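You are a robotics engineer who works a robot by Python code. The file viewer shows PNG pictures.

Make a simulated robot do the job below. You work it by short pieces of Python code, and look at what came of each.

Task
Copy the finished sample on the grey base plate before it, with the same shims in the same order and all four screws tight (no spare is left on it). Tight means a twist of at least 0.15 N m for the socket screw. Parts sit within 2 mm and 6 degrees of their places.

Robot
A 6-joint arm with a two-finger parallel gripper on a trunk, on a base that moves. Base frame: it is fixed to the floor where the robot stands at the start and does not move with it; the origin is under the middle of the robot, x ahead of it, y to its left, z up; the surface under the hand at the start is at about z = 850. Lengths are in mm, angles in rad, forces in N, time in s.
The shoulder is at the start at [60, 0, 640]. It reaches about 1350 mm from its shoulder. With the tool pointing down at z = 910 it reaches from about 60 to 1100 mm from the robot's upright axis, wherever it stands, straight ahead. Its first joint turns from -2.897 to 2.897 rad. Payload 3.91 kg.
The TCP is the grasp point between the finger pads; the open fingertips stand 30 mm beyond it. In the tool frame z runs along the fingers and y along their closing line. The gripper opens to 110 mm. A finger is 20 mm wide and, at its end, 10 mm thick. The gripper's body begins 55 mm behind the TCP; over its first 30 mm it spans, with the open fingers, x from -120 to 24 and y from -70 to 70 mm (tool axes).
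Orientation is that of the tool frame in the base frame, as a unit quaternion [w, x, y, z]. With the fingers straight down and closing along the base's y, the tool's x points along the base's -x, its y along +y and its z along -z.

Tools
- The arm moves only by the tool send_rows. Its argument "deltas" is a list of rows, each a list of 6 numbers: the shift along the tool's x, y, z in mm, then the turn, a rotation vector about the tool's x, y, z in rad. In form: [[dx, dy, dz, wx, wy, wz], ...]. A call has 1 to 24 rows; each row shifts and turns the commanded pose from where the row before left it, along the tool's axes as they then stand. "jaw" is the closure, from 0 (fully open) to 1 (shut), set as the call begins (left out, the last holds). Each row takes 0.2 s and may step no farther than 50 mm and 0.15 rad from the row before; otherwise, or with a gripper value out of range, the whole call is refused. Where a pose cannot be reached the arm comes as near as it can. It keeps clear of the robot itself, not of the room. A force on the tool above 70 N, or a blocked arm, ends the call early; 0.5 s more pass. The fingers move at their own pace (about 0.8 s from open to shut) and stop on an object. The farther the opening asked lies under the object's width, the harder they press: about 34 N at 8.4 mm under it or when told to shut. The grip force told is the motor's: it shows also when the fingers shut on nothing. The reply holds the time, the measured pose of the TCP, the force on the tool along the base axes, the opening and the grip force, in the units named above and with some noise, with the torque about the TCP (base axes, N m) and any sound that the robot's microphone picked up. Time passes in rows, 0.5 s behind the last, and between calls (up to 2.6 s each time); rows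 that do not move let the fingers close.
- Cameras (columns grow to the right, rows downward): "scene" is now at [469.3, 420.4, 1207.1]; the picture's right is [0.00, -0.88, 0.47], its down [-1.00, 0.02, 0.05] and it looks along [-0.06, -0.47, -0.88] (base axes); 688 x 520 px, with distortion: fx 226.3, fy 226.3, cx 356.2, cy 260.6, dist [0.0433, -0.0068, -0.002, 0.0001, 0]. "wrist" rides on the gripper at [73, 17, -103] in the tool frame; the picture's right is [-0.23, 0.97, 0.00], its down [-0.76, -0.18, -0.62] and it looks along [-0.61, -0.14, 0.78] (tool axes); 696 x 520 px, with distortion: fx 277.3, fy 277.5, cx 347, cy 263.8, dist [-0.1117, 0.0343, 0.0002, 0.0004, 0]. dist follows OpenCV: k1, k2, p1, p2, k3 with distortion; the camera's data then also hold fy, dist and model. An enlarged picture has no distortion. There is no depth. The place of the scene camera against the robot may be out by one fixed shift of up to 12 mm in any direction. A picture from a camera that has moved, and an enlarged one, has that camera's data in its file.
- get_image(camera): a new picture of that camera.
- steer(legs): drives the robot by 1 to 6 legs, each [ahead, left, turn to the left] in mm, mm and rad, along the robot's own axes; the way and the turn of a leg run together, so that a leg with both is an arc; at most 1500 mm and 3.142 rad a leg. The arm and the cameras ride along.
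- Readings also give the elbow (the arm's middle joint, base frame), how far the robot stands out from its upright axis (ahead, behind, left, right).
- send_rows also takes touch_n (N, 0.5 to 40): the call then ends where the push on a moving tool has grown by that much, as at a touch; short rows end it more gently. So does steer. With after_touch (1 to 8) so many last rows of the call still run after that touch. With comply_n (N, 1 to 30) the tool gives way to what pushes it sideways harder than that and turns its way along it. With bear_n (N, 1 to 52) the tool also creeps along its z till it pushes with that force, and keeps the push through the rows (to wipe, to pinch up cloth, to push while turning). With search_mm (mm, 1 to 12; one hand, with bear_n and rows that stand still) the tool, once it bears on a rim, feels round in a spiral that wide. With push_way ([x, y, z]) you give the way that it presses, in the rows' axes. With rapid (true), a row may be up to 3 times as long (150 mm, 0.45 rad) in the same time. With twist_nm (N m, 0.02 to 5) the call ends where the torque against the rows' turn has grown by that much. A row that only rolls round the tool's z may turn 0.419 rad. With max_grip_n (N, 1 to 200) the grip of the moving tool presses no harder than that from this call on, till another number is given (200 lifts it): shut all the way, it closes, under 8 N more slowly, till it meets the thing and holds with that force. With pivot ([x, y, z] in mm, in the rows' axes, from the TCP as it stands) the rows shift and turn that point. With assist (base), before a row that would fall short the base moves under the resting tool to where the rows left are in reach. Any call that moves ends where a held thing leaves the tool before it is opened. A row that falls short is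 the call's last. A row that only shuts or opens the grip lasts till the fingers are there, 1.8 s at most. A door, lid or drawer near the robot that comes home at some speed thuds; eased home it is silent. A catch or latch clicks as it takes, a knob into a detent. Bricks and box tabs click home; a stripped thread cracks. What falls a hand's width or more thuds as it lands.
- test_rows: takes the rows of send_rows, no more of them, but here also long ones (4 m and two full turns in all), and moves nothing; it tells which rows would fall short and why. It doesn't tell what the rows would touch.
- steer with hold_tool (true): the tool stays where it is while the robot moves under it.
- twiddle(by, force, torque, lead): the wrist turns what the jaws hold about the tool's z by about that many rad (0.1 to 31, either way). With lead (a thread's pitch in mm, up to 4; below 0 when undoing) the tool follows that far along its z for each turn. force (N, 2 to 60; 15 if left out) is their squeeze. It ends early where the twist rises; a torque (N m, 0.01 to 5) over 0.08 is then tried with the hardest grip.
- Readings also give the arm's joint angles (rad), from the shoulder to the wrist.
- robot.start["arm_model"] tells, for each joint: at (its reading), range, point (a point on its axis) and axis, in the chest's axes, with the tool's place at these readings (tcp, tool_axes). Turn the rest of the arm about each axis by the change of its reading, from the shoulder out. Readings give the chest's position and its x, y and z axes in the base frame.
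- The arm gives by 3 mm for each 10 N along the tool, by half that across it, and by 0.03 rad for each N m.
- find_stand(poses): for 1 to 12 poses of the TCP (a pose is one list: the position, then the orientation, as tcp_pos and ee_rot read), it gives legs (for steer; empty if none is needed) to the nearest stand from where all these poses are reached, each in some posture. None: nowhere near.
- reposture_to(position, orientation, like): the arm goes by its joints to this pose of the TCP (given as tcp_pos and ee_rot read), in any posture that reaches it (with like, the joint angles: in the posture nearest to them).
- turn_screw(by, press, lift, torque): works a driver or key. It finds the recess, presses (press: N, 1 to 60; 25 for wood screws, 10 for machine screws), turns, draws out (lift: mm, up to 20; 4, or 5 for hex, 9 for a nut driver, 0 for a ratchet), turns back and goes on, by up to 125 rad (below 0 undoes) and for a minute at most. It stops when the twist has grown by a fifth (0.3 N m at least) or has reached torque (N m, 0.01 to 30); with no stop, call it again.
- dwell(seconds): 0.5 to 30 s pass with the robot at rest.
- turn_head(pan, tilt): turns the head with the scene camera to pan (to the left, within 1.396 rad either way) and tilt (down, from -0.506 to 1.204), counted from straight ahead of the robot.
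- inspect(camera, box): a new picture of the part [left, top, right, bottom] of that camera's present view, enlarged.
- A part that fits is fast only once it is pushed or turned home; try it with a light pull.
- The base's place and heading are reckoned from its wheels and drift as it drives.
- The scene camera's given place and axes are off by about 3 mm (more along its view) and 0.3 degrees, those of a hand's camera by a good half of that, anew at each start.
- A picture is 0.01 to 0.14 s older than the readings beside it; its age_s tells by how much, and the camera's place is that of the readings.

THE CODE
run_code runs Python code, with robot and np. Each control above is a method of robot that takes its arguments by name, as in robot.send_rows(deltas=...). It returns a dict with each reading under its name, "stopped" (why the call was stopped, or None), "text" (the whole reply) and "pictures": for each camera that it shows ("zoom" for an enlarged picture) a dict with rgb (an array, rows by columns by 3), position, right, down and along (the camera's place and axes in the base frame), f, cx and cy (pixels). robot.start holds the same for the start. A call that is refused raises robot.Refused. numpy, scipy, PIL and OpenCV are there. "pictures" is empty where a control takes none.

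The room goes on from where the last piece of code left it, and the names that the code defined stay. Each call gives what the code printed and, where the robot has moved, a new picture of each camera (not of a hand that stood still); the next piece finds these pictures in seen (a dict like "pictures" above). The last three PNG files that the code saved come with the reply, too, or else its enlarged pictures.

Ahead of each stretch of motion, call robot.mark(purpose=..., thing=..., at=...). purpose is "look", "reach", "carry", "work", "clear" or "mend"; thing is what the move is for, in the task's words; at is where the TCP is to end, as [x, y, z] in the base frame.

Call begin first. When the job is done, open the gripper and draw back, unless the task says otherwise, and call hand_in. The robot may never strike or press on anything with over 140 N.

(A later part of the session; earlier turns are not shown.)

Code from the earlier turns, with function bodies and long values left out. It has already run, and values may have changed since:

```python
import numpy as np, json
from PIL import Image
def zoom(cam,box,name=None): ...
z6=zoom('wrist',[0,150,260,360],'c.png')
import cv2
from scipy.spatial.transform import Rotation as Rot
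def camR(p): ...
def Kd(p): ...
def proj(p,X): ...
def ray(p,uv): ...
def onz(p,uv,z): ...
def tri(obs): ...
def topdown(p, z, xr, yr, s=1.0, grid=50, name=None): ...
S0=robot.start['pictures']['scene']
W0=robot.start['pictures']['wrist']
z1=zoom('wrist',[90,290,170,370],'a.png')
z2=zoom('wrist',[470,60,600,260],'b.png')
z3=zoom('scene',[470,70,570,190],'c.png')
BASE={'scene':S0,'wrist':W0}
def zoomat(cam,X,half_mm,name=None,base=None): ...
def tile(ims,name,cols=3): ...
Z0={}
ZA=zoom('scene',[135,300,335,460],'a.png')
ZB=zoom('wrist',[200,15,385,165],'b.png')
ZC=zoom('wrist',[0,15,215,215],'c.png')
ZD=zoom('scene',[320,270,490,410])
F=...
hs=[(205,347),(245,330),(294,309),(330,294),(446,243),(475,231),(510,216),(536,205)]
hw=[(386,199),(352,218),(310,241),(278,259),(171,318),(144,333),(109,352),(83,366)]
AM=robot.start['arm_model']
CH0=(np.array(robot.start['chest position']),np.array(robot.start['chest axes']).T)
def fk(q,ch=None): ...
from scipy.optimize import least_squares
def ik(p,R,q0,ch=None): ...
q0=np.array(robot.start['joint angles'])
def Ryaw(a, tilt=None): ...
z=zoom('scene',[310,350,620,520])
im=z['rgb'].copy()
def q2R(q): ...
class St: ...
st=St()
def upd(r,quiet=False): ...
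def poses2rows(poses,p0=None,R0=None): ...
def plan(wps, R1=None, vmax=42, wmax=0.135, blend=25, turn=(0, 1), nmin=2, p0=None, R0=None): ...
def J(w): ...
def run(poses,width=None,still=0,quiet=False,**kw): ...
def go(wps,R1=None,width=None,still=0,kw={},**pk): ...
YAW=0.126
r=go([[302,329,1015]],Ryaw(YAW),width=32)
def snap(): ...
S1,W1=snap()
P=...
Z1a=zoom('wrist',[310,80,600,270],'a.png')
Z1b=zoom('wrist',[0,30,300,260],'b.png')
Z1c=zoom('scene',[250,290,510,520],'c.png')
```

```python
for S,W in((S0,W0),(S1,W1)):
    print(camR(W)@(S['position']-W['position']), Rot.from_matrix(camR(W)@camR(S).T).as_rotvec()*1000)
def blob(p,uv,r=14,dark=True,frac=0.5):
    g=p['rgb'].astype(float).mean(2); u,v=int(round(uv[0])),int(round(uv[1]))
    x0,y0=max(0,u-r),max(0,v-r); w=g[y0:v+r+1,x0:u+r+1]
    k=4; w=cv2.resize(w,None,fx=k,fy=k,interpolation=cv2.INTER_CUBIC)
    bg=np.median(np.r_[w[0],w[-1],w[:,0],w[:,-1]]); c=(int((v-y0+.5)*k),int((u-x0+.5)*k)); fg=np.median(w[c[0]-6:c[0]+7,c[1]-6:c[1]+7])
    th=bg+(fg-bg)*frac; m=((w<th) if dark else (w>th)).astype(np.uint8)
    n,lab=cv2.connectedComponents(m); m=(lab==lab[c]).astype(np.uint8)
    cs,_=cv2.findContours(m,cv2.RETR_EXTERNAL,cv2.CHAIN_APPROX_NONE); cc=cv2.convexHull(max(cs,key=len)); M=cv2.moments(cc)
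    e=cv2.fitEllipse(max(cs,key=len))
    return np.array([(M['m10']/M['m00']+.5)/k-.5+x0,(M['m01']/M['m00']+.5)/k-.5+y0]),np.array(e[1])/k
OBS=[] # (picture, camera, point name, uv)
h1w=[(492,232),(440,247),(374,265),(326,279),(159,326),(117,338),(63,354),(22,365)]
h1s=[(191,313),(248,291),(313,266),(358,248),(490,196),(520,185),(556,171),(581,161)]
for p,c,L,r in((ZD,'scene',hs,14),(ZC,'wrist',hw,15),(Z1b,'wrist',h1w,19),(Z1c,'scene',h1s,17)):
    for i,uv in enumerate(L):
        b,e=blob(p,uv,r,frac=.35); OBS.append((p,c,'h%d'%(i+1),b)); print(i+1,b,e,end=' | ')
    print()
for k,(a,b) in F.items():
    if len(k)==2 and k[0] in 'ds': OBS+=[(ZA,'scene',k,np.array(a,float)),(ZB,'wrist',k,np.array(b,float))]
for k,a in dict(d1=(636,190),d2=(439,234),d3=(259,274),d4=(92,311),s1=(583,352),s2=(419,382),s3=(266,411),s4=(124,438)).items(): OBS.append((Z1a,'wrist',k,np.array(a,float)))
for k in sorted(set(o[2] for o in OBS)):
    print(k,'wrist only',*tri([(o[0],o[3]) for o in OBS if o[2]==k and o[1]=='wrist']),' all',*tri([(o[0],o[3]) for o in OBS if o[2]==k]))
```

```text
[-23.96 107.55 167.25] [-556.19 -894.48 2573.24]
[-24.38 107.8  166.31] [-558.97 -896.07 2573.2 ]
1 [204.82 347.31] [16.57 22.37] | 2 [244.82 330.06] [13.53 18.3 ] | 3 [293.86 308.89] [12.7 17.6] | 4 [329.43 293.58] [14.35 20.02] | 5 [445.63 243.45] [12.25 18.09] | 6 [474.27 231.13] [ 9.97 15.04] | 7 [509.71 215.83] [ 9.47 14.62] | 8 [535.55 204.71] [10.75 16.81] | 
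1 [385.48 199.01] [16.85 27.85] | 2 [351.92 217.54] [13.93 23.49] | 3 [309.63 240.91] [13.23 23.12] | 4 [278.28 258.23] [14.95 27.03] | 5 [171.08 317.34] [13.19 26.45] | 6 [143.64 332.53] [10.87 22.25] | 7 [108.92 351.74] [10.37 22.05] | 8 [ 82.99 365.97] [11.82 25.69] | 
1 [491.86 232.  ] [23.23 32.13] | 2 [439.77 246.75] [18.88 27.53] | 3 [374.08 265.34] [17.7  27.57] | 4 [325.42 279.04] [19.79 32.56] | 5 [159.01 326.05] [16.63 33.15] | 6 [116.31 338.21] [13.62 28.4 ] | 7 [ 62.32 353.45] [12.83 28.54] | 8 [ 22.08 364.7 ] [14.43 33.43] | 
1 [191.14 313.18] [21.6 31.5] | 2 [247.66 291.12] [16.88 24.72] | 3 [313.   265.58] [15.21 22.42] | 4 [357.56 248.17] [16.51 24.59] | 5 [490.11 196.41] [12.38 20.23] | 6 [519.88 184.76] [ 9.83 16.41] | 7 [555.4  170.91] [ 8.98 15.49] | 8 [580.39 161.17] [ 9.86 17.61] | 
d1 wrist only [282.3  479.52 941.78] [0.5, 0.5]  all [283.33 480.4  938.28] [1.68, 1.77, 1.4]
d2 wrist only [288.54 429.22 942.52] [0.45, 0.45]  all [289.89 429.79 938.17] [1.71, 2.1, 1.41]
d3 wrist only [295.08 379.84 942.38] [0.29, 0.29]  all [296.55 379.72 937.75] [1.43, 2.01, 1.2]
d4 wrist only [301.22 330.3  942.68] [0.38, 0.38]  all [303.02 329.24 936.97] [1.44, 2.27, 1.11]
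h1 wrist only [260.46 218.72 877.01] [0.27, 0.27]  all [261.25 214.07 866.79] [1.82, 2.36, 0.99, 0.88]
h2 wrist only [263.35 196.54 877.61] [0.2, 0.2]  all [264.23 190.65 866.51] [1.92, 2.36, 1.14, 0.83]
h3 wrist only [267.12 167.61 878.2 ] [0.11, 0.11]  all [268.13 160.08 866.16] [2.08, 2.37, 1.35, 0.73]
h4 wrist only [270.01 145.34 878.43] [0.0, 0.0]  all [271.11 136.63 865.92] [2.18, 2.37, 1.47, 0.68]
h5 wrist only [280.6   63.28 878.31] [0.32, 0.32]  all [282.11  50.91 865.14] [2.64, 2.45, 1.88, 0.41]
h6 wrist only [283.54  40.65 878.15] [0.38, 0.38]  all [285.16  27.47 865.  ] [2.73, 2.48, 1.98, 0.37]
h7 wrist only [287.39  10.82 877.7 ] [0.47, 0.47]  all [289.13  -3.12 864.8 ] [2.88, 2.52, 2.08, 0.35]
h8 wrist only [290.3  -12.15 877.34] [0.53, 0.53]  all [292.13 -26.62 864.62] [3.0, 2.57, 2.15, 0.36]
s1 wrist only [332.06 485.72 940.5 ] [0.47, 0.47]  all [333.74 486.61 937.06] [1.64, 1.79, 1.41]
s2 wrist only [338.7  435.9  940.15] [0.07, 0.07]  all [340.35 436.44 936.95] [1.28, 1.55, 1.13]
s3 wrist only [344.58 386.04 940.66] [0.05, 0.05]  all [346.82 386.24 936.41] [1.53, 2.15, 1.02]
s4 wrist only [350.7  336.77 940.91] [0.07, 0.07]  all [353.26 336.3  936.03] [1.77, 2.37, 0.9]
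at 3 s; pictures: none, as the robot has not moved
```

```python
def orth(R):
    u,_,vt=np.linalg.svd(R); return u@vt
WN=(np.array([73.2,17.6,-102.3]),orth(np.array([[-.2269,.9739,.002],[-.7617,-.1763,-.6235],[-.6069,-.1429,.7818]])))
def toolcam(p,m):
    d=dict(p); d['position']=m[0]; d['right'],d['down'],d['along']=m[1]; return d
def draw(p,pts,col=(255,0,0),im=None,lines=False,r=2):
    im=p['rgb'].copy() if im is None else im
    uv=proj(p,pts)
    if lines: cv2.polylines(im,[np.round(uv*16).astype(np.int32)],False,col,1,cv2.LINE_AA,4)
    else:
        for u in uv: cv2.circle(im,(int(u[0]*16),int(u[1]*16)),r*16,col,-1,cv2.LINE_AA,4)
    return im
ZF=zoom('wrist',[280,175,420,280]); t=toolcam(ZF,WN); w=31.7/2
im=None
for s in(-1,1):
    im=draw(t,[[10,s*w,-20],[10,s*w,30],[-10,s*w,30],[-10,s*w,-20]],im=im,lines=True)
    im=draw(t,[[10,s*w,30],[10,s*(w+10),30],[10,s*(w+10),0]],im=im,lines=True,col=(0,0,255))
Image.fromarray(cv2.resize(im,None,fx=1.8,fy=1.8,interpolation=cv2.INTER_CUBIC)).save('a.png')
```

```text
at 3 s; pictures: a.png
```

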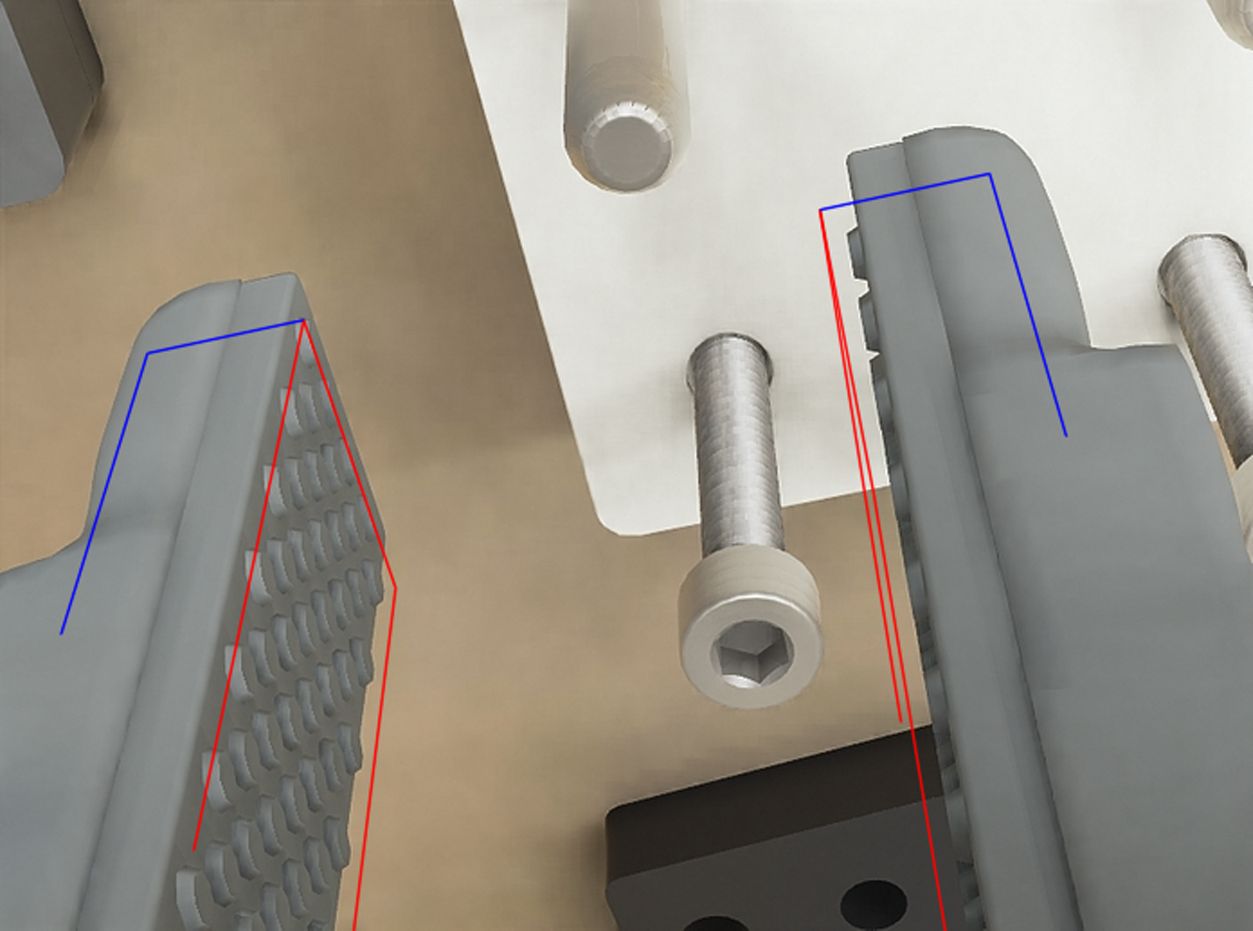

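```python
SN0=(np.array([-104.5,-48.0,-38.5]),orth(np.array([[0,-.88,-.475],[.9985,.0258,-.0482],[.0546,-.4743,.8787]])))
MN={'w':WN,'s0':SN0}          # nominal mounts
STA=[]                        # stations: lists of pose readings
def reading_from_cam(p,m):
    R=camR(p).T@m[1]; return np.array(p['position'])-R@m[0],R
def add_station(r,S,W,sm):
    STA.append(dict(tcp=(np.array(r['tcp_pos'],float),q2R(r['ee_rot'])),cams=[('w',W),(sm,S)],sm=sm)); return len(STA)-1
add_station(robot.start,S0,W0,'s0'); add_station(st.last,S1,W1,'s0')
def tag(p,sta,m): p['sta']=sta; p['m']=m; return p
for p in(ZA,ZD,S0,z1,z3,*Z0.values()): tag(p,0,'s0')
for p in(ZB,ZC,W0,z2,z6,z1): tag(p,0,'w')
for p in(Z1a,Z1b,ZF,W1): tag(p,1,'w')
for p in(Z1c,S1): tag(p,1,'s0')
OB=[(p,k,np.array(uv,float),0.35 if k[0]=='h' else 1.0) for p,c,k,uv in OBS]
FO=[(ZF,(10,-1,31.7),(295/1.8,273/1.8),1.5),(ZF,(10,1,31.7),(848/1.8,154/1.8),1.5),(ZF,(-10,-1,31.7),(385/1.8,540/1.8),2.5),
    (z2,(10,1,109.8),(126,315),2),(z2,(-10,1,109.8),(126,399),2.5),(z6,(10,-1,109.8),(643,180),1.5)]
PTS={k:tri([(o[0],o[2]) for o in OB if o[1]==k])[0] for k in set(o[1] for o in OB)}
MT={k:(v[0].copy(),v[1].copy()) for k,v in MN.items()}; POSE={}
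def rv(v): return Rot.from_rotvec(v).as_matrix()
def lg(R): return Rot.from_matrix(R).as_rotvec()
def camat(p,pose,m):
    d=dict(p); d['position']=pose[0]+pose[1]@m[0]; d['right'],d['down'],d['along']=m[1]@pose[1].T; return d
def readings(s):
    return [s['tcp']]+[reading_from_cam(p,MN[m]) for m,p in s['cams']]
def meanpose(s):
    L=readings(s); R=orth(sum(l[1] for l in L))
    return np.mean([s['tcp'][0]]+[np.array(p['position'])-R@MN[m][0] for m,p in s['cams']],0),R
EXTRA=[]
def BA(show=True):
    global FD
    ms=list(MN); ks=sorted(set(o[1] for o in OB)); ss=sorted(set(o[0]['sta'] for o in OB))
    mp={s:meanpose(STA[s]) for s in ss}
    groups={}
    for o in OB: groups.setdefault(id(o[0]),[]).append(o)
    def unpack(x):
        i=0; M={}; P={}; X={}
        for m in ms: M[m]=(MN[m][0]+x[i:i+3],MN[m][1]@rv(x[i+3:i+6]/1000)); i+=6
        for s in ss: P[s]=(mp[s][0]+x[i:i+3],rv(x[i+3:i+6]/1000)@mp[s][1]); i+=6
        for k in ks: X[k]=PTS[k]+x[i:i+3]; i+=3
        return M,P,X,x[i:]
    def f(x,det=False):
        M,P,X,e=unpack(x); r=[]; i=0
        for m in ms:
            r+=[x[i:i+3]/(2. if m=='w' else 6.),x[i+3:i+6]/(3 if m=='w' else 6)]; i+=6
        for s in ss: r+=[x[i:i+3]/.4,x[i+3:i+6]/1.2]; i+=6
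        D=[]
        for g in groups.values():
            p=g[0][0]; d=proj(camat(p,P[p['sta']],M[p['m']]),[X[o[1]] for o in g])-np.array([o[2] for o in g])
            r.append((d/np.array([o[3] for o in g])[:,None]).ravel()); D.append((p['sta'],p['m'],[o[1] for o in g],d))
        for p,(fx,sg,w),uv,sig in FO:
            d=proj(toolcam(p,M[p['m']]),[[fx+np.sign(fx)*e[1],sg*(w/2+e[0]),30+e[2]]])[0]-uv; r.append(d/sig); D.append(('f',p['m'],[(fx,sg,w)],d))
        r.append([(e[0]-.5)/1,e[1]/.5,e[2]/.3])
        for ex in EXTRA: r.append(np.atleast_1d(ex(X,M,P)))
        return D if det else np.concatenate(r)
    n=6*len(ms)+6*len(ss)+3*len(ks)+3
    s=least_squares(f,np.zeros(n),loss='soft_l1',f_scale=2.,max_nfev=30); M,P,X,e=unpack(s.x)
    MT.update(M); POSE.update(P); PTS.update(X); FD=e
    if show:
        C=np.sqrt(np.diag(np.linalg.inv(s.jac.T@s.jac)))
        print('cost',s.cost,'n',len(s.fun),'finger',e)
        for j,m in enumerate(ms): print(m,s.x[6*j:6*j+6],'+-',C[6*j:6*j+6])
        for j,q in enumerate(ss): print('sta',q,s.x[6*len(ms)+6*j:6*len(ms)+6*j+6])
        for a,b,c,d in f(s.x,True): print('  ',a,b,c if len(c)<3 else len(c),'max',np.abs(d).max().round(2),'rms',np.sqrt((d**2).mean()).round(2))
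def flat(X,M,P):
    z=np.array([X['h%d'%i][2] for i in range(1,9)]); return (z-z.mean())/.15
EXTRA=[flat]
BA()
for k in sorted(PTS): print(k,PTS[k])
print(np.linalg.norm(np.diff([PTS['h%d'%i] for i in range(1,9)],axis=0),axis=1), np.linalg.norm(np.diff([PTS['d%d'%i] for i in range(1,5)],axis=0),axis=1))
```

```text
cost 8.861438833131045 n 159 finger [ 0.97 -0.19  0.02]
w [-2.74 -1.03 -0.6  -2.    0.97  1.3 ] +- [0.55 0.31 0.86 1.56 2.39 2.07]
s0 [ 0.9  -0.95 -4.31 -6.23  0.67 -1.47] +- [0.78 0.37 0.92 1.46 2.44 2.07]
sta 0 [ 0.07 -0.09  0.07 -0.37 -0.    0.1 ]
sta 1 [-0.07  0.09 -0.07 -0.15 -0.09  0.04]
   0 s0 8 max 8.03 rms 5.94
   0 w 8 max 7.74 rms 6.26
   1 w 8 max 14.1 rms 10.19
   1 s0 8 max 11.21 rms 8.33
   0 s0 8 max 8.62 rms 5.84
   0 w 8 max 11.63 rms 8.14
   1 w 8 max 14.49 rms 9.29
   f w [(10, -1, 31.7)] max 0.33 rms 0.28
   f w [(10, 1, 31.7)] max 0.27 rms 0.21
   f w [(-10, -1, 31.7)] max 0.63 rms 0.49
   f w [(10, 1, 109.8)] max 0.81 rms 0.62
   f w [(-10, 1, 109.8)] max 0.32 rms 0.24
   f w [(10, -1, 109.8)] max 0.56 rms 0.4
d1 [285.38 477.53 942.98]
d2 [291.81 427.46 943.39]
d3 [298.38 378.06 943.52]
d4 [304.74 328.42 943.36]
h1 [264.15 215.16 875.67]
h2 [267.13 192.34 875.67]
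h3 [271.02 162.57 875.67]
h4 [273.99 139.76 875.67]
h5 [284.86  56.38 875.65]
h6 [287.87  33.54 875.66]
h7 [291.76   3.76 875.66]
h8 [294.7  -19.09 875.65]
s1 [335.17 483.8  941.48]
s2 [341.62 434.17 941.82]
s3 [347.96 384.52 941.63]
s4 [354.27 335.21 941.68]
[23.01 30.02 23.01 84.08 23.03 30.03 23.04] [50.49 49.83 50.05]
at 3 s; pictures: none, as the robot has not moved
```

```python
def sync(pose): st.cp=pose[0].copy(); st.cR=pose[1].copy()
print(POSE[1][0],lg(POSE[1][1]@Ryaw(YAW).T)*1000)
sync(POSE[1]); RD=Ryaw(YAW)
T=np.array([PTS['d4'][0],PTS['d4'][1],941])
robot.mark(purpose='reach',thing='dowel',at=T.tolist())
r=go([T+[0,0,45],T],RD,vmax=25)
def here(sm):
    S,W=snap(); i=add_station(st.last,S,W,sm); tag(S,i,sm); tag(W,i,'w'); POSE[i]=meanpose(STA[i]); st.i=i; st.sm=sm
    print('station',i,POSE[i][0],'off cmd',POSE[i][0]-st.cp,lg(POSE[i][1]@st.cR.T)*1000)
    return i
def zm(cam,box,name=None): return tag(zoom(cam,[int(b) for b in box],name),st.i,'w' if cam=='wrist' else st.sm)
def cal(p): return camat(p,POSE[p['sta']],MT[p['m']])
def tcal(p): return toolcam(p,MT[p['m']])
here('s0')
z=zm('wrist',[280,175,420,280]); 
im=draw(cal(z),[PTS['d4'],PTS['s4']]); im=draw(tcal(z),[[0,0,-2.4],[0,0,30],[0,0,54]],im=im,col=(0,0,255)); Image.fromarray(im).save('a.png')
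```

```text
[ 299.8   327.28 1016.37] [ 0.67  2.38 -0.97]
t 4.3 p [304.1 327.4 941.5] err [-0.64 -1.02  0.5 ] rerr(mrad) [-1.74 -4.12  0.09] F [0.1, 0.4, 0.5] T [0.01, 0.01, 0.0] w 31.7 g 0.0 stop None
    ["joints allow a turn about the tool's z of: [2.094, -3.665]"]
station 2 [305.04 327.75 941.23] off cmd [ 0.3  -0.67  0.23] [ 0.19 -3.57  0.03]
at 4 s; pictures: scene, wrist, a.png
```

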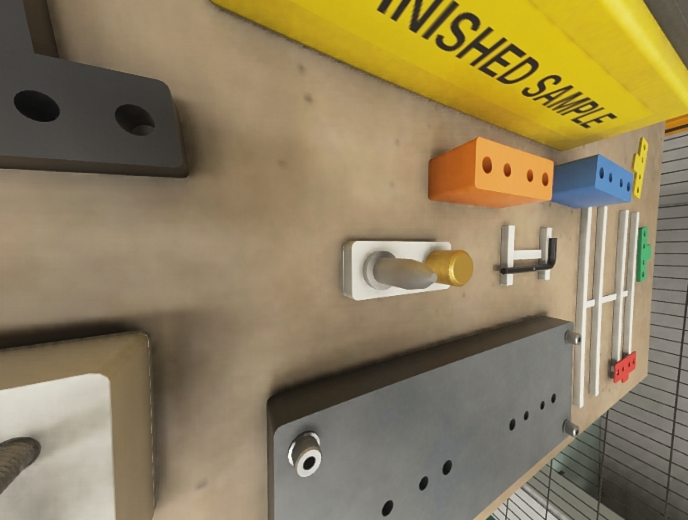

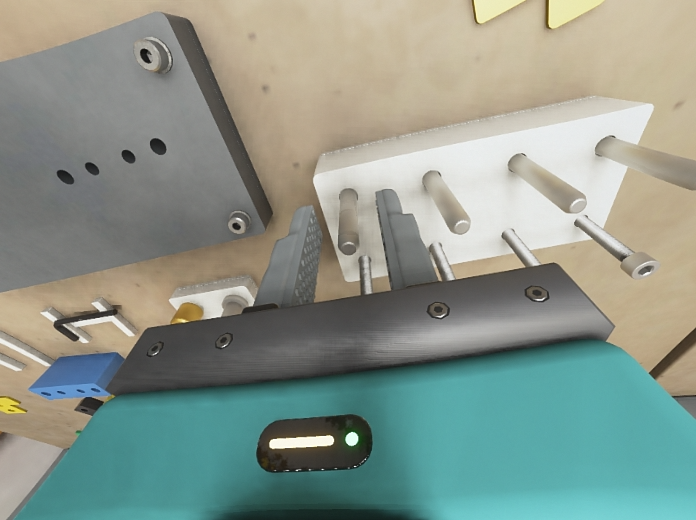

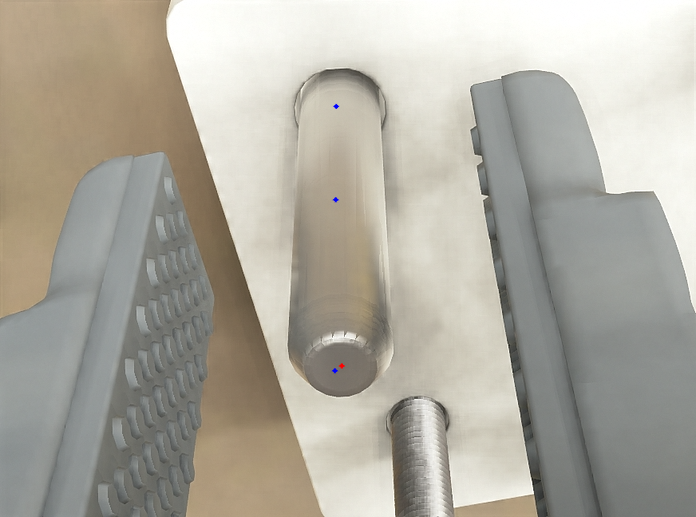

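```python
from scipy.ndimage import map_coordinates, gaussian_filter
def zpts(cam,X,margin=10,minw=100,name=None):
    b=BASE[cam]; uv=proj(cal(b),X); H,W=b['rgb'].shape[:2]
    lo=uv.min(0)-margin; hi=uv.max(0)+margin; c=(lo+hi)/2; w=max(hi[0]-lo[0],(hi[1]-lo[1])*W/H,minw); h=w*H/W
    x0=np.clip(c[0]-w/2,0,max(0,W-w)); y0=np.clip(c[1]-h/2,0,max(0,H-h))
    return zm(cam,[x0,y0,min(W,x0+w),min(H,y0+h)],name)
def circ(c,X,r,sign=1,rng=2.0,angs=None,fixr=False,it=3,chan=None):
    # c: calibrated picture; fit a circle in the plane z=X[2]; sign=+1: brighter outside
    g=c['rgb'].astype(float); g=g.mean(2) if chan is None else g@np.array(chan,float)
    g=gaussian_filter(g,0.7); X=np.array(X,float).copy(); A=np.linspace(0,2*np.pi,72,endpoint=False) if angs is None else np.array(angs)
    U=np.stack([np.cos(A),np.sin(A),0*A],1)
    for k in range(it):
        rr=r+np.linspace(-rng,rng,61); P=X+U[:,None,:]*rr[None,:,None]; uv=proj(c,P.reshape(-1,3))
        v=map_coordinates(g,[uv[:,1],uv[:,0]],order=1,mode='nearest').reshape(len(A),-1)
        d=np.gradient(gaussian_filter(v,(0,1.5)),axis=1); d=d*sign if sign else abs(d); j=d.argmax(1); wgt=d.max(1); wgt=np.clip(wgt/np.median(wgt),0,1)
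        E=(X+U*rr[j][:,None])[:,:2]
        f=lambda x: wgt*(np.linalg.norm(E-x[:2],axis=1)-(r if fixr else x[2]))
        s=least_squares(f,[X[0],X[1],r],loss='cauchy',f_scale=.15); X[:2]=s.x[:2]; r=r if fixr else s.x[2]; rng=max(.7,rng*.5)
    return X,r,np.median(abs(s.fun))
HR={'h%d'%i:(5.2 if i in(1,4,5,8) else 4.4) for i in range(1,9)}
def inview(cam,X,m=8):
    b=BASE[cam]; uv=proj(cal(b),X)[0]; H,W=b['rgb'].shape[:2]; return m<uv[0]<W-m and m<uv[1]<H-m
def obs_holes(cam,names,add=True,verbose=True):
    names=[n for n in names if inview(cam,PTS[n],14)]; out={}
    for grp in([n for n in names if int(n[1])<=4],[n for n in names if int(n[1])>4]):
        if not grp: continue
        z=zpts(cam,[PTS[n] for n in grp],16); c=cal(z)
        for n in grp:
            X,r,e=circ(c,PTS[n],HR[n],1,2.5); out[n]=X
            if verbose: print(cam,n,X-PTS[n],'r %.2f e %.2f'%(r,e))
            if add and e<.15 and abs(r-HR[n])<.5: OB.append((z,n,proj(c,X)[0],.35))
    return out
H=['h%d'%i for i in range(1,9)]
obs_holes('wrist',H[:4]); obs_holes('scene',H)
OB.append((z,'d4',np.array([341.5,367.5]),1.0))
_BA=BA
BA(False); print(POSE[2][0],lg(POSE[2][1]@RD.T)*1000,MT['w'][0],MT['s0'][0]); print(PTS['h8'],PTS['h1'],PTS['d4'],PTS['d3'])
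```

```text
wrist h1 [0.25 0.15 0.  ] r 5.10 e 0.02
wrist h2 [0.24 0.2  0.  ] r 4.35 e 0.02
wrist h3 [0.25 0.29 0.  ] r 4.35 e 0.02
wrist h4 [0.25 0.33 0.  ] r 5.09 e 0.02
scene h3 [0.63 0.19 0.  ] r 4.34 e 0.02
scene h4 [0.6  0.25 0.  ] r 5.07 e 0.02
scene h5 [0.57 0.55 0.  ] r 5.06 e 0.02
scene h6 [0.55 0.62 0.  ] r 4.32 e 0.02
scene h7 [0.52 0.66 0.  ] r 4.31 e 0.03
scene h8 [0.52 0.68 0.  ] r 5.07 e 0.04
[304.89 327.78 941.31] [ 0.02 -3.49  0.23] [  70.56   16.56 -102.87] [-103.64  -48.88  -42.71]
[294.96 -19.33 875.36] [264.36 215.05 875.37] [304.95 328.42 943.24] [298.57 378.06 943.32]
at 4 s; pictures: 039_zoom.png, 040_zoom.png, 041_zoom.png
```

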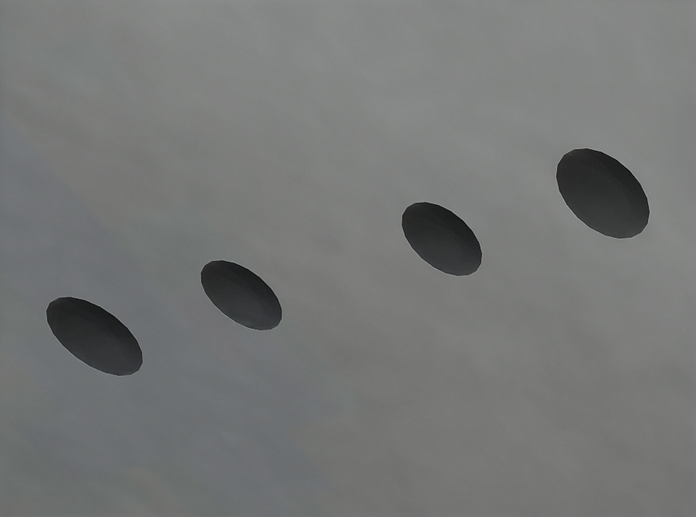

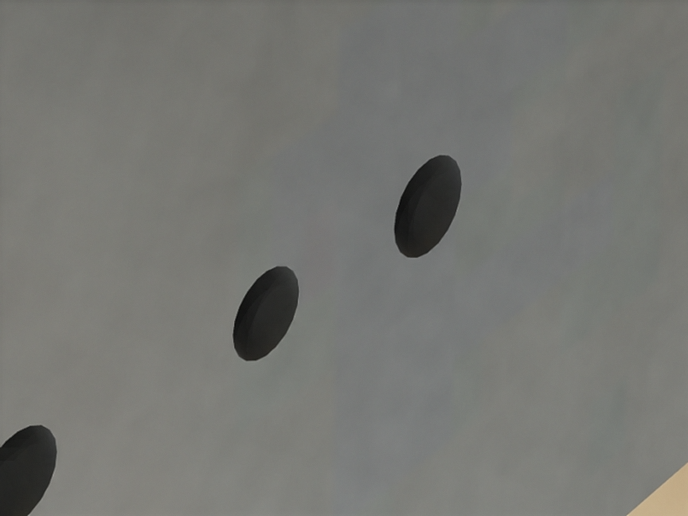

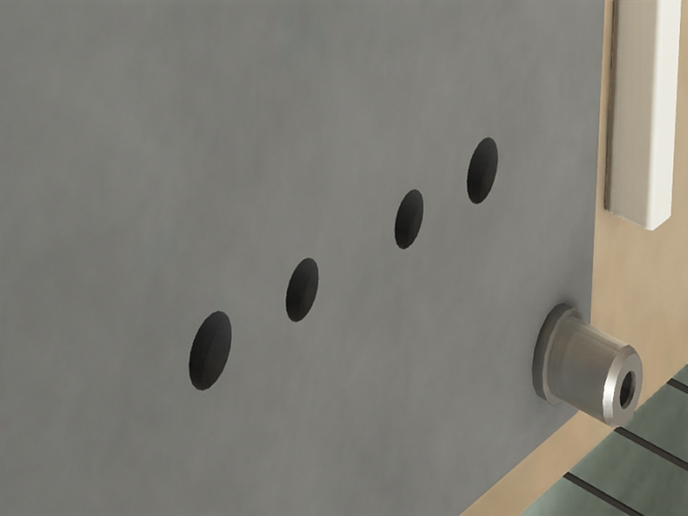

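```python
sync(POSE[2])
r=run([(np.array([PTS['d4'][0],PTS['d4'][1],941.3]),RD)],width=0,still=3)
if r['width']>5:
    T=np.r_[PTS['h8'][:2],977]
    robot.mark(purpose='carry',thing='dowel',at=T.tolist())
    r=go([st.cp+[0,0,68],T+[0,0,25],T],RD,blend=[22,25])
    here('s0')
```

```text
t 5.3 p [305.6 328.9 941.6] err [0.65 0.48 0.3 ] rerr(mrad) [-1.87 -2.12  0.09] F [1.2, -0.3, -0.3] T [-0.03, -0.01, 0.02] w 8.8 g 34.1 stop None
    ['mean force: [0.27, -0.16, -0.04]', "joints allow a turn about the tool's z of: [2.094, -3.665]"]
t 9.2 p [295.1 -18.4 977.1] err [0.14 0.93 0.1 ] rerr(mrad) [-1.74 -4.12  0.09] F [0.0, -0.2, 0.0] T [0.03, 0.02, -0.03] w 8.8 g 34.2 stop None
    ["joints allow a turn about the tool's z of: [3.142, -2.793]"]
station 3 [295.6  -18.6  977.09] off cmd [0.64 0.73 0.09] [-0.27 -3.27 -0.35]
at 9 s; pictures: scene, wrist
```

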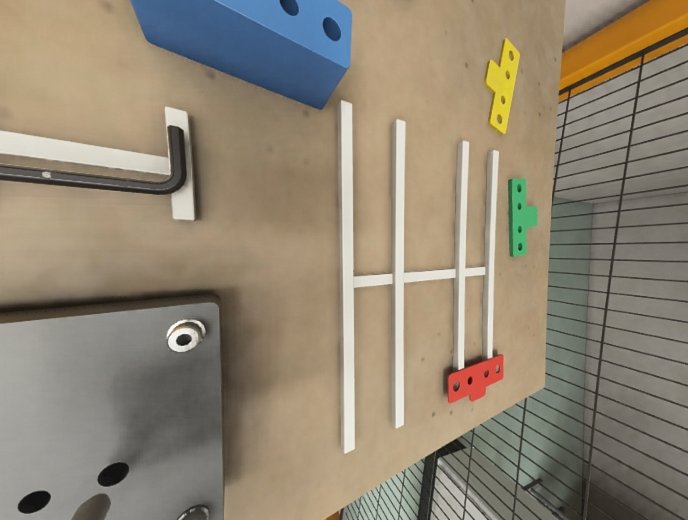

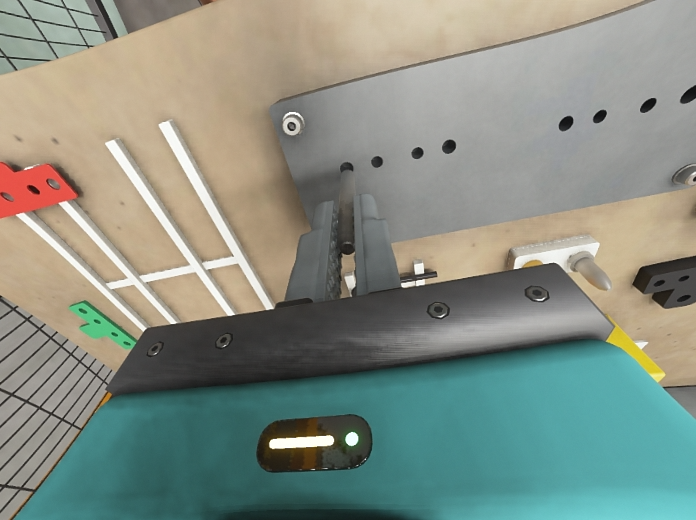

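```python
obs_holes('wrist',H[:7]); obs_holes('scene',['h7','h8'])
Z3={n:zm('scene',b) for n,b in dict(red=[420,335,535,420],grn=[465,170,585,262],yel=[440,35,570,135]).items()}
Z3w={n:zm('wrist',b) for n,b in dict(red=[0,140,116,227],grn=[45,285,161,372],pins=[500,220,640,325]).items()}
robot.mark(purpose='look',thing='dowel and plate hole',at=st.cp.tolist())
r=robot.turn_head(pan=0.35,tilt=0.70); upd(r)
S,W=snap(); R=orth(camR(S)@meanpose(STA[3])[1]); print(R, meanpose(STA[3])[1].T@(S['position']-meanpose(STA[3])[0]))
```

```text
wrist h2 [ 0.94 -0.58  0.  ] r 4.36 e 0.02
wrist h3 [ 0.92 -0.49  0.  ] r 4.36 e 0.02
wrist h4 [ 0.91 -0.48  0.  ] r 5.10 e 0.02
wrist h5 [ 0.99 -0.23  0.  ] r 5.11 e 0.02
wrist h6 [ 0.95 -0.19  0.  ] r 4.37 e 0.02
wrist h7 [ 0.94 -0.13  0.  ] r 4.37 e 0.02
scene h7 [ 0.91 -0.58  0.  ] r 4.36 e 0.02
scene h8 [ 0.91 -0.41  0.  ] r 5.10 e 0.02
t 10.6 p [295.1 -18.3 977.2] err [0.14 1.03 0.2 ] rerr(mrad) [-1.74 -4.12  0.09] F [0.3, -0.8, -0.2] T [-0.02, 0.0, -0.03] w 8.8 g 33.9 stop None
    ['cut short: leg 1']
[[-0.   -0.99  0.12]
 [ 0.87 -0.06 -0.49]
 [ 0.5   0.1   0.86]] [-55.87  12.99 -29.74]
at 11 s; pictures: scene, wrist, 053_zoom.png, 054_zoom.png, 055_zoom.png
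```

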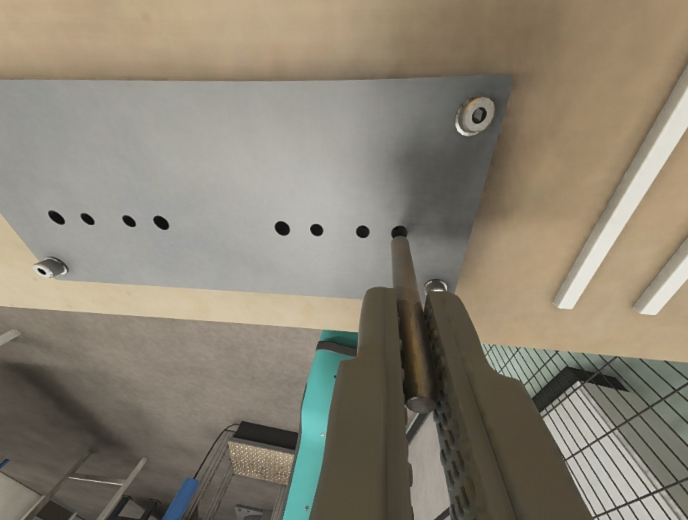

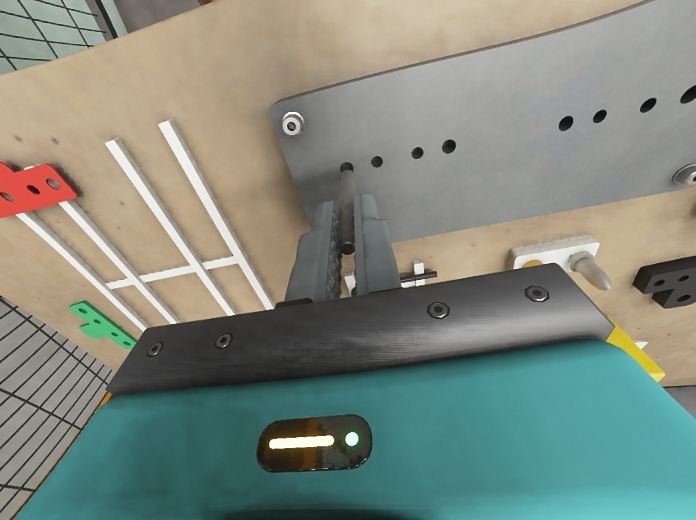

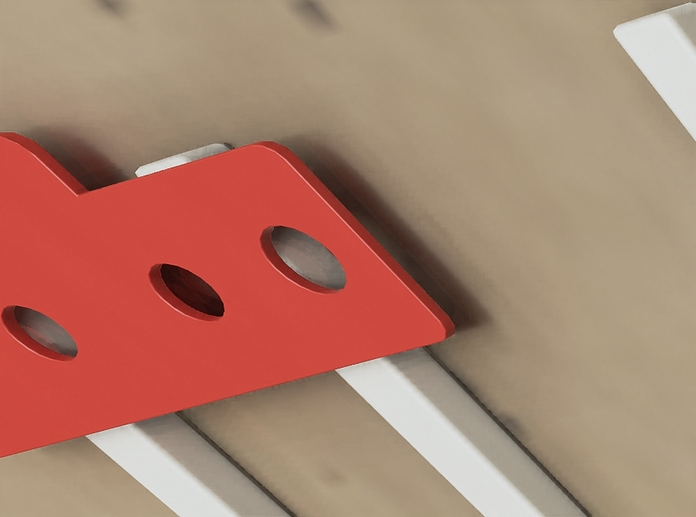

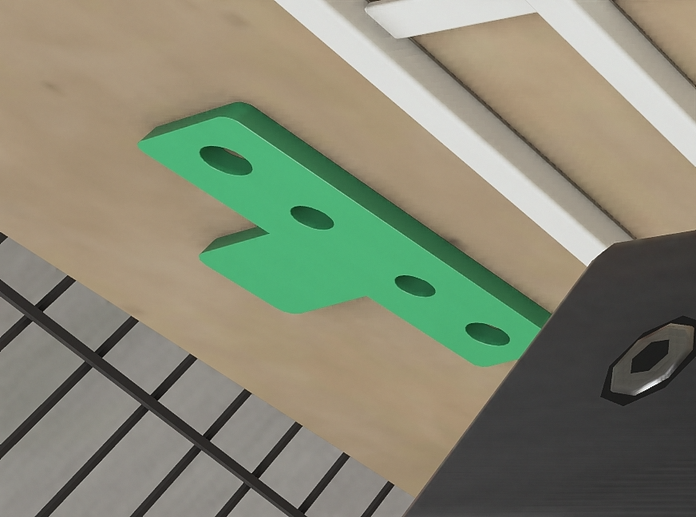

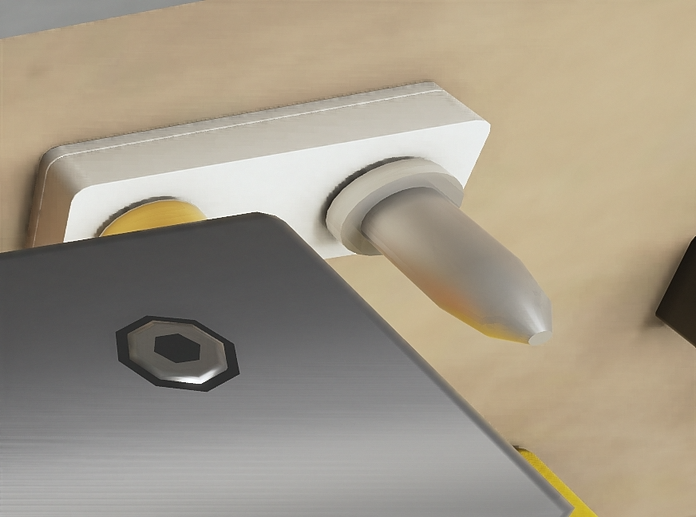

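```python
print(r['text'])
mp=meanpose(STA[3]); MN['s1']=(mp[1].T@(S['position']-mp[0]),orth(camR(S)@mp[1])); MT['s1']=(MN['s1'][0]+MT['s0'][0]-MN['s0'][0],MN['s1'][1].copy())
BA(False)
st.sm='s1'; tag(S,3,'s1'); tag(W,3,'w')
print(POSE[3][0],lg(POSE[3][1]@RD.T)*1000)
print(proj(cal(S),[PTS[h] for h in H]))
za=zm('scene',[340,195,455,282],'a.png'); zb=zm('wrist',[290,130,406,217],'b.png'); zc=zm('scene',[340,270,520,430],'c.png')
```

```text
time_s: 10.6
tcp_pos: [295.1, -18.3, 977.2]
ee_rot: [0.002, -0.063, 0.998, -0.001]
ft_force: [0.3, -0.8, -0.2]
wrist_torque: [-0.02, 0.0, -0.03]
width: 8.8
grasp_force: 33.9
joint angles: [0.073, -0.632, 0.0, 2.22, 0.0, 1.55, -0.199]
elbow: [-249.9, 19.3, 1146.7]
robot x, y, heading: [-0.8, 1.4, -0.002]
stands out: [408.0, 335.0, 305.0, 305.0]
chest position: [60.2, 0.2, 640.4]
chest axes: [[1.0, 0.0, -0.0001], [0.0, 1.0, -0.0001], [0.0001, 0.0001, 1.0]]
head pan, tilt: [0.117, 0.522]
cut short: leg 1
[295.43 -18.56 977.11] [-0.12 -3.1  -0.05]
[[ 57.34 219.09]
 [ 88.49 220.63]
 [129.93 222.67]
 [162.23 224.27]
 [284.1  230.01]
 [318.84 231.52]
 [365.62 233.43]
 [402.86 234.85]]
at 11 s; pictures: a.png, b.png, c.png
```

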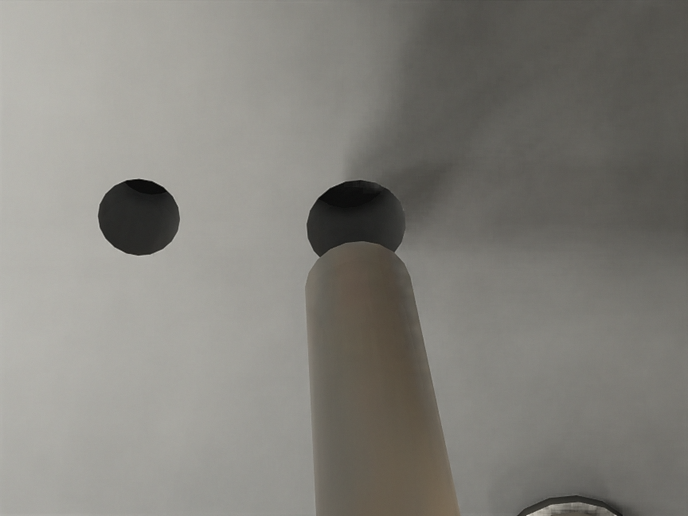

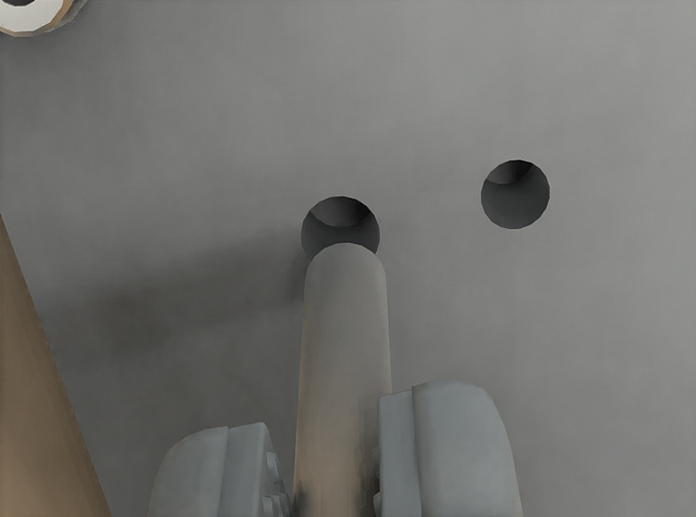

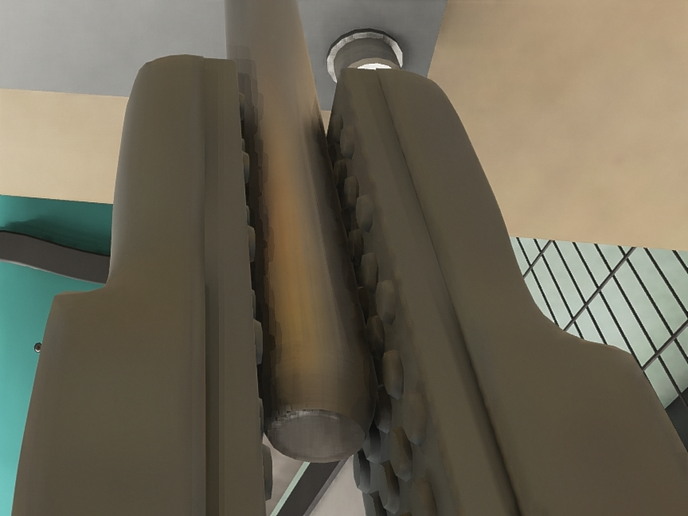

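```python
# first a rough turn of the mount from the base picture, then fine circles
for n,uv in zip(H[:7],[(56,217),(87,218),(129,221),(161,222),(282,228),(317,230),(362,231)]):
    OB.append((S,n,blob(S,uv,11,frac=.4)[0],.5))
FO+=[(zc,(-10,1,8.8),(236,59),3),(zc,(-10,-1,8.8),(344,68),3),(zb,(10,-1,8.8),(264,422),2),(zb,(10,1,8.8),(380,395),2)]
BA(False); obs_holes('scene',H[:7]); BA(False)
print(MT['w'][0],MT['s1'][0],FD,POSE[3][0],lg(POSE[3][1]@RD.T)*1000,PTS['h8'])
def resid():
    g={}
    for p,k,uv,s in OB: g.setdefault((p['sta'],p['m']),[]).append(np.linalg.norm(proj(cal(p),PTS[k])[0]-uv))
    print({k:(len(v),round(float(np.mean(v)),2),round(float(np.max(v)),2)) for k,v in g.items()})
    print([np.round(proj(tcal(p),[[fx+np.sign(fx)*FD[1],sg*(w/2+FD[0]),30+FD[2]]])[0]-uv,1).tolist() for p,(fx,sg,w),uv,sig in FO])
resid()
def ring(X,r,n=48): 
    a=np.linspace(0,2*np.pi,n); return np.array(X)+np.stack([r*np.cos(a),r*np.sin(a),0*a],1)
X,e=tri([(cal(za),(358,293)),(cal(zb),(345.5,282))]); print(X,e,X-PTS['h8'])
ims=[]
for z in(za,zb):
    im=draw(cal(z),ring(PTS['h8'],5.1),lines=True); im=draw(cal(z),ring(X,4.9),im=im,lines=True,col=(0,255,0)); ims.append(im)
tile(ims,'a.png',2);
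```

```text
scene h1 [-0.25 -0.14  0.  ] r 5.09 e 0.02
scene h2 [-0.27 -0.16  0.  ] r 4.35 e 0.02
scene h3 [-0.29 -0.21  0.  ] r 4.36 e 0.02
scene h4 [-0.28 -0.24  0.  ] r 5.10 e 0.02
scene h5 [-0.32 -0.15  0.  ] r 5.10 e 0.02
scene h6 [-0.32 -0.09  0.  ] r 4.36 e 0.02
scene h7 [-0.34  0.05  0.  ] r 4.36 e 0.01
[  70.61   16.31 -103.1 ] [-55.71  11.69 -32.4 ] [ 1.01 -0.15  0.03] [295.43 -18.56 977.09] [-0.16 -3.1  -0.03] [295.67 -19.26 875.3 ]
{(0, 's0'): (16, 0.39, 1.42), (0, 'w'): (16, 0.54, 1.55), (1, 'w'): (16, 0.31, 1.02), (1, 's0'): (8, 0.18, 0.4), (2, 'w'): (5, 0.12, 0.26), (2, 's0'): (6, 0.08, 0.17), (3, 'w'): (6, 0.07, 0.16), (3, 's0'): (2, 0.08, 0.13), (3, 's1'): (14, 0.32, 0.66)}
[[-0.4, -0.7], [0.2, 0.0], [0.1, 0.7], [0.7, 0.7], [-0.4, 0.1], [0.5, -0.5], [-2.1, 0.7], [-1.8, -0.9], [-0.9, -0.5], [-1.0, 1.9]]
[295.54 -18.6  891.73] [0.05, 0.05] [-0.13  0.66 16.44]
at 11 s; pictures: a.png
```

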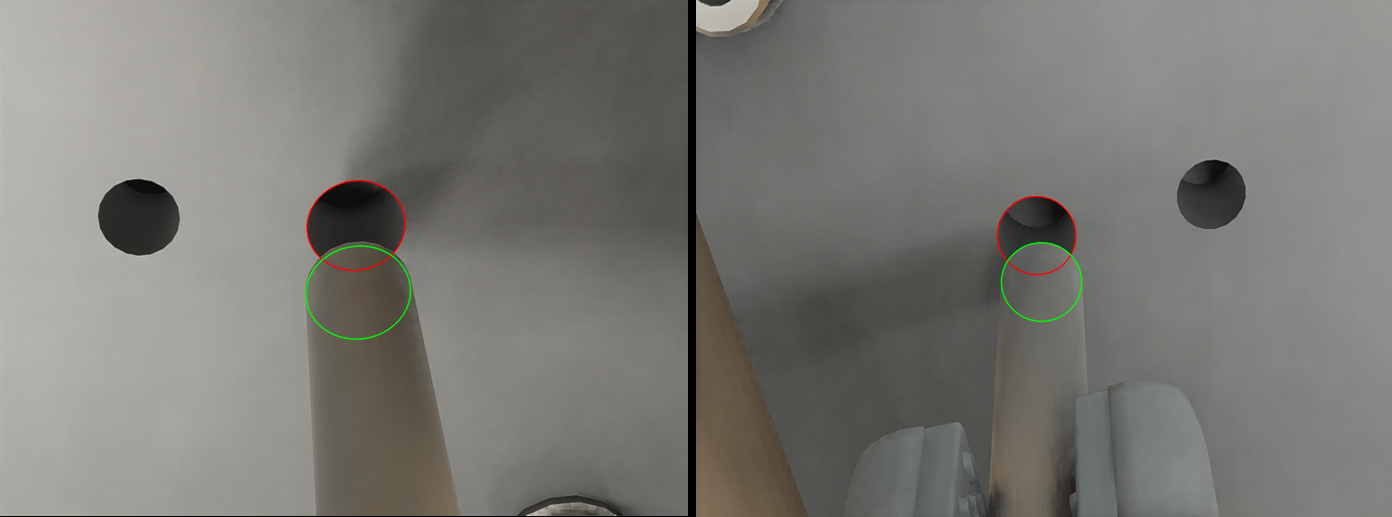

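```python
def w2t(X,i=None):
    P=POSE[st.i if i is None else i]; return (np.array(X)-P[0])@P[1]
tipT=w2t(X); print(tipT)
sync(POSE[3]); T=PTS['h8']-RD@tipT
robot.mark(purpose='carry',thing='dowel',at=[T[0],T[1],943])
ps=[(np.r_[T[:2],z],RD) for z in (973,968,964,960,956,952,948,945,942.5,940.5)]
r=run(ps,touch_n=8)
```

```text
[ 0.16 -0.01 85.36]
t 13.2 p [296.1 -17.2 945.4] err [0.27 2.03 4.9 ] rerr(mrad) [-4.24  3.74  0.09] F [0.3, -0.3, -0.8] T [-0.04, 0.01, 0.0] w 8.8 g 34.2 stop stopped in row 10: the force on the tool changed by as much as was asked; the commanded pose now lies on the row's line, as far along as the tool got
    ["joints allow a turn about the tool's z of: [3.142, -2.793]", "stopped in row 10: the force on the tool changed by as much as was asked; the commanded pose now lies on the row's line, as far along as the tool got"]
at 13 s; pictures: scene, wrist
```

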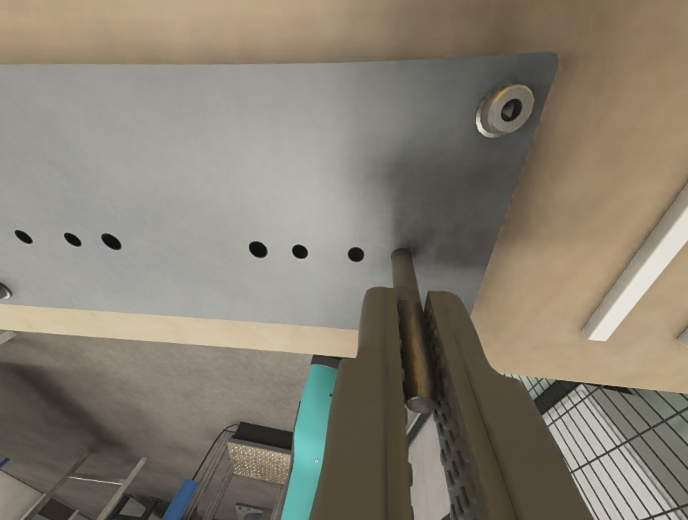

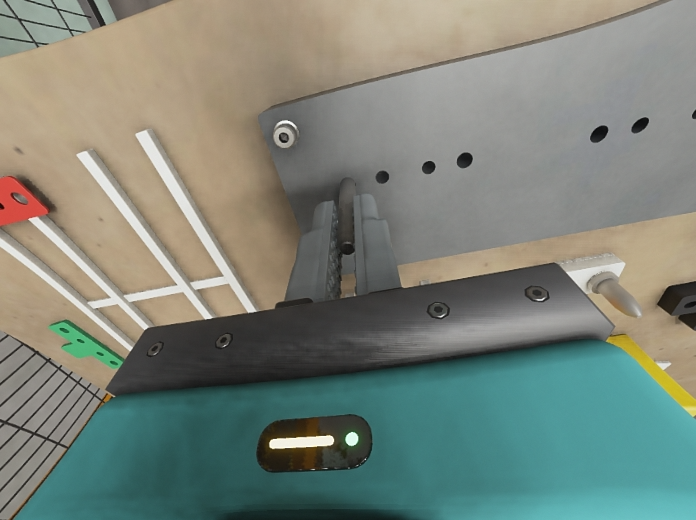

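```python
def locate(items,show=True):
    # items: (picture, world point, uv, sigma): refit this station's pose only
    i=st.i; p0=meanpose(STA[i])
    def f(x):
        P=(p0[0]+x[:3],rv(x[3:]/1000)@p0[1]); r=[x[:3]/.7,x[3:]/2.0]
        for p,X,uv,s in items: r.append((proj(camat(p,P,MT[p['m']]),X)[0]-uv)/s)
        return np.concatenate(r)
    s=least_squares(f,np.zeros(6),loss='soft_l1',f_scale=2); x=s.x; POSE[i]=(p0[0]+x[:3],rv(x[3:]/1000)@p0[1])
    if show: print('located',POSE[i][0],'off cmd',POSE[i][0]-st.cp,lg(POSE[i][1]@st.cR.T)*1000,'n',len(items),'rms',np.sqrt(np.mean(s.fun[6:]**2)).round(2))
def loc_holes(names,keep=True):
    n0=len(OB); obs_holes('wrist',names,verbose=False); obs_holes('scene',names,verbose=False)
    new=OB[n0:]; locate([(p,PTS[k],uv,s) for p,k,uv,s in new])
    if not keep: del OB[n0:]
here('s1'); loc_holes(H[2:7])
z=zpts('wrist',[PTS['h5'],PTS['h8']],14); im=None
for d,col in((0,(255,0,0)),(18,(0,255,0)),(20,(0,0,255))):
    for h in('h5',): im=draw(cal(z),ring(PTS[h]-[0,0,d],5.1),im=im,lines=True,col=col)
z2_=zpts('scene',[PTS['h7'],PTS['h8']],14)
tile([im,z2_['rgb']],'a.png',2);
im=None
for d,col in((0,(255,0,0)),(17,(0,255,0)),(19,(0,0,255))): im=draw(cal(zb),ring(PTS['h8']-[0,0,d],5.1),im=im,lines=True,col=col)
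Image.fromarray(cv2.resize(im[150:330,250:580],None,fx=3.5,fy=3.5,interpolation=cv2.INTER_CUBIC)).save('b.png')
```

```text
station 4 [296.47 -18.32 945.94] off cmd [ 0.37 -1.12  0.54] [-2.2   5.39 -0.16]
located [296.17 -19.31 946.14] off cmd [ 0.07 -2.11  0.74] [-1.76  5.68 -0.16] n 10 rms 0.67
at 13 s; pictures: a.png, b.png
```

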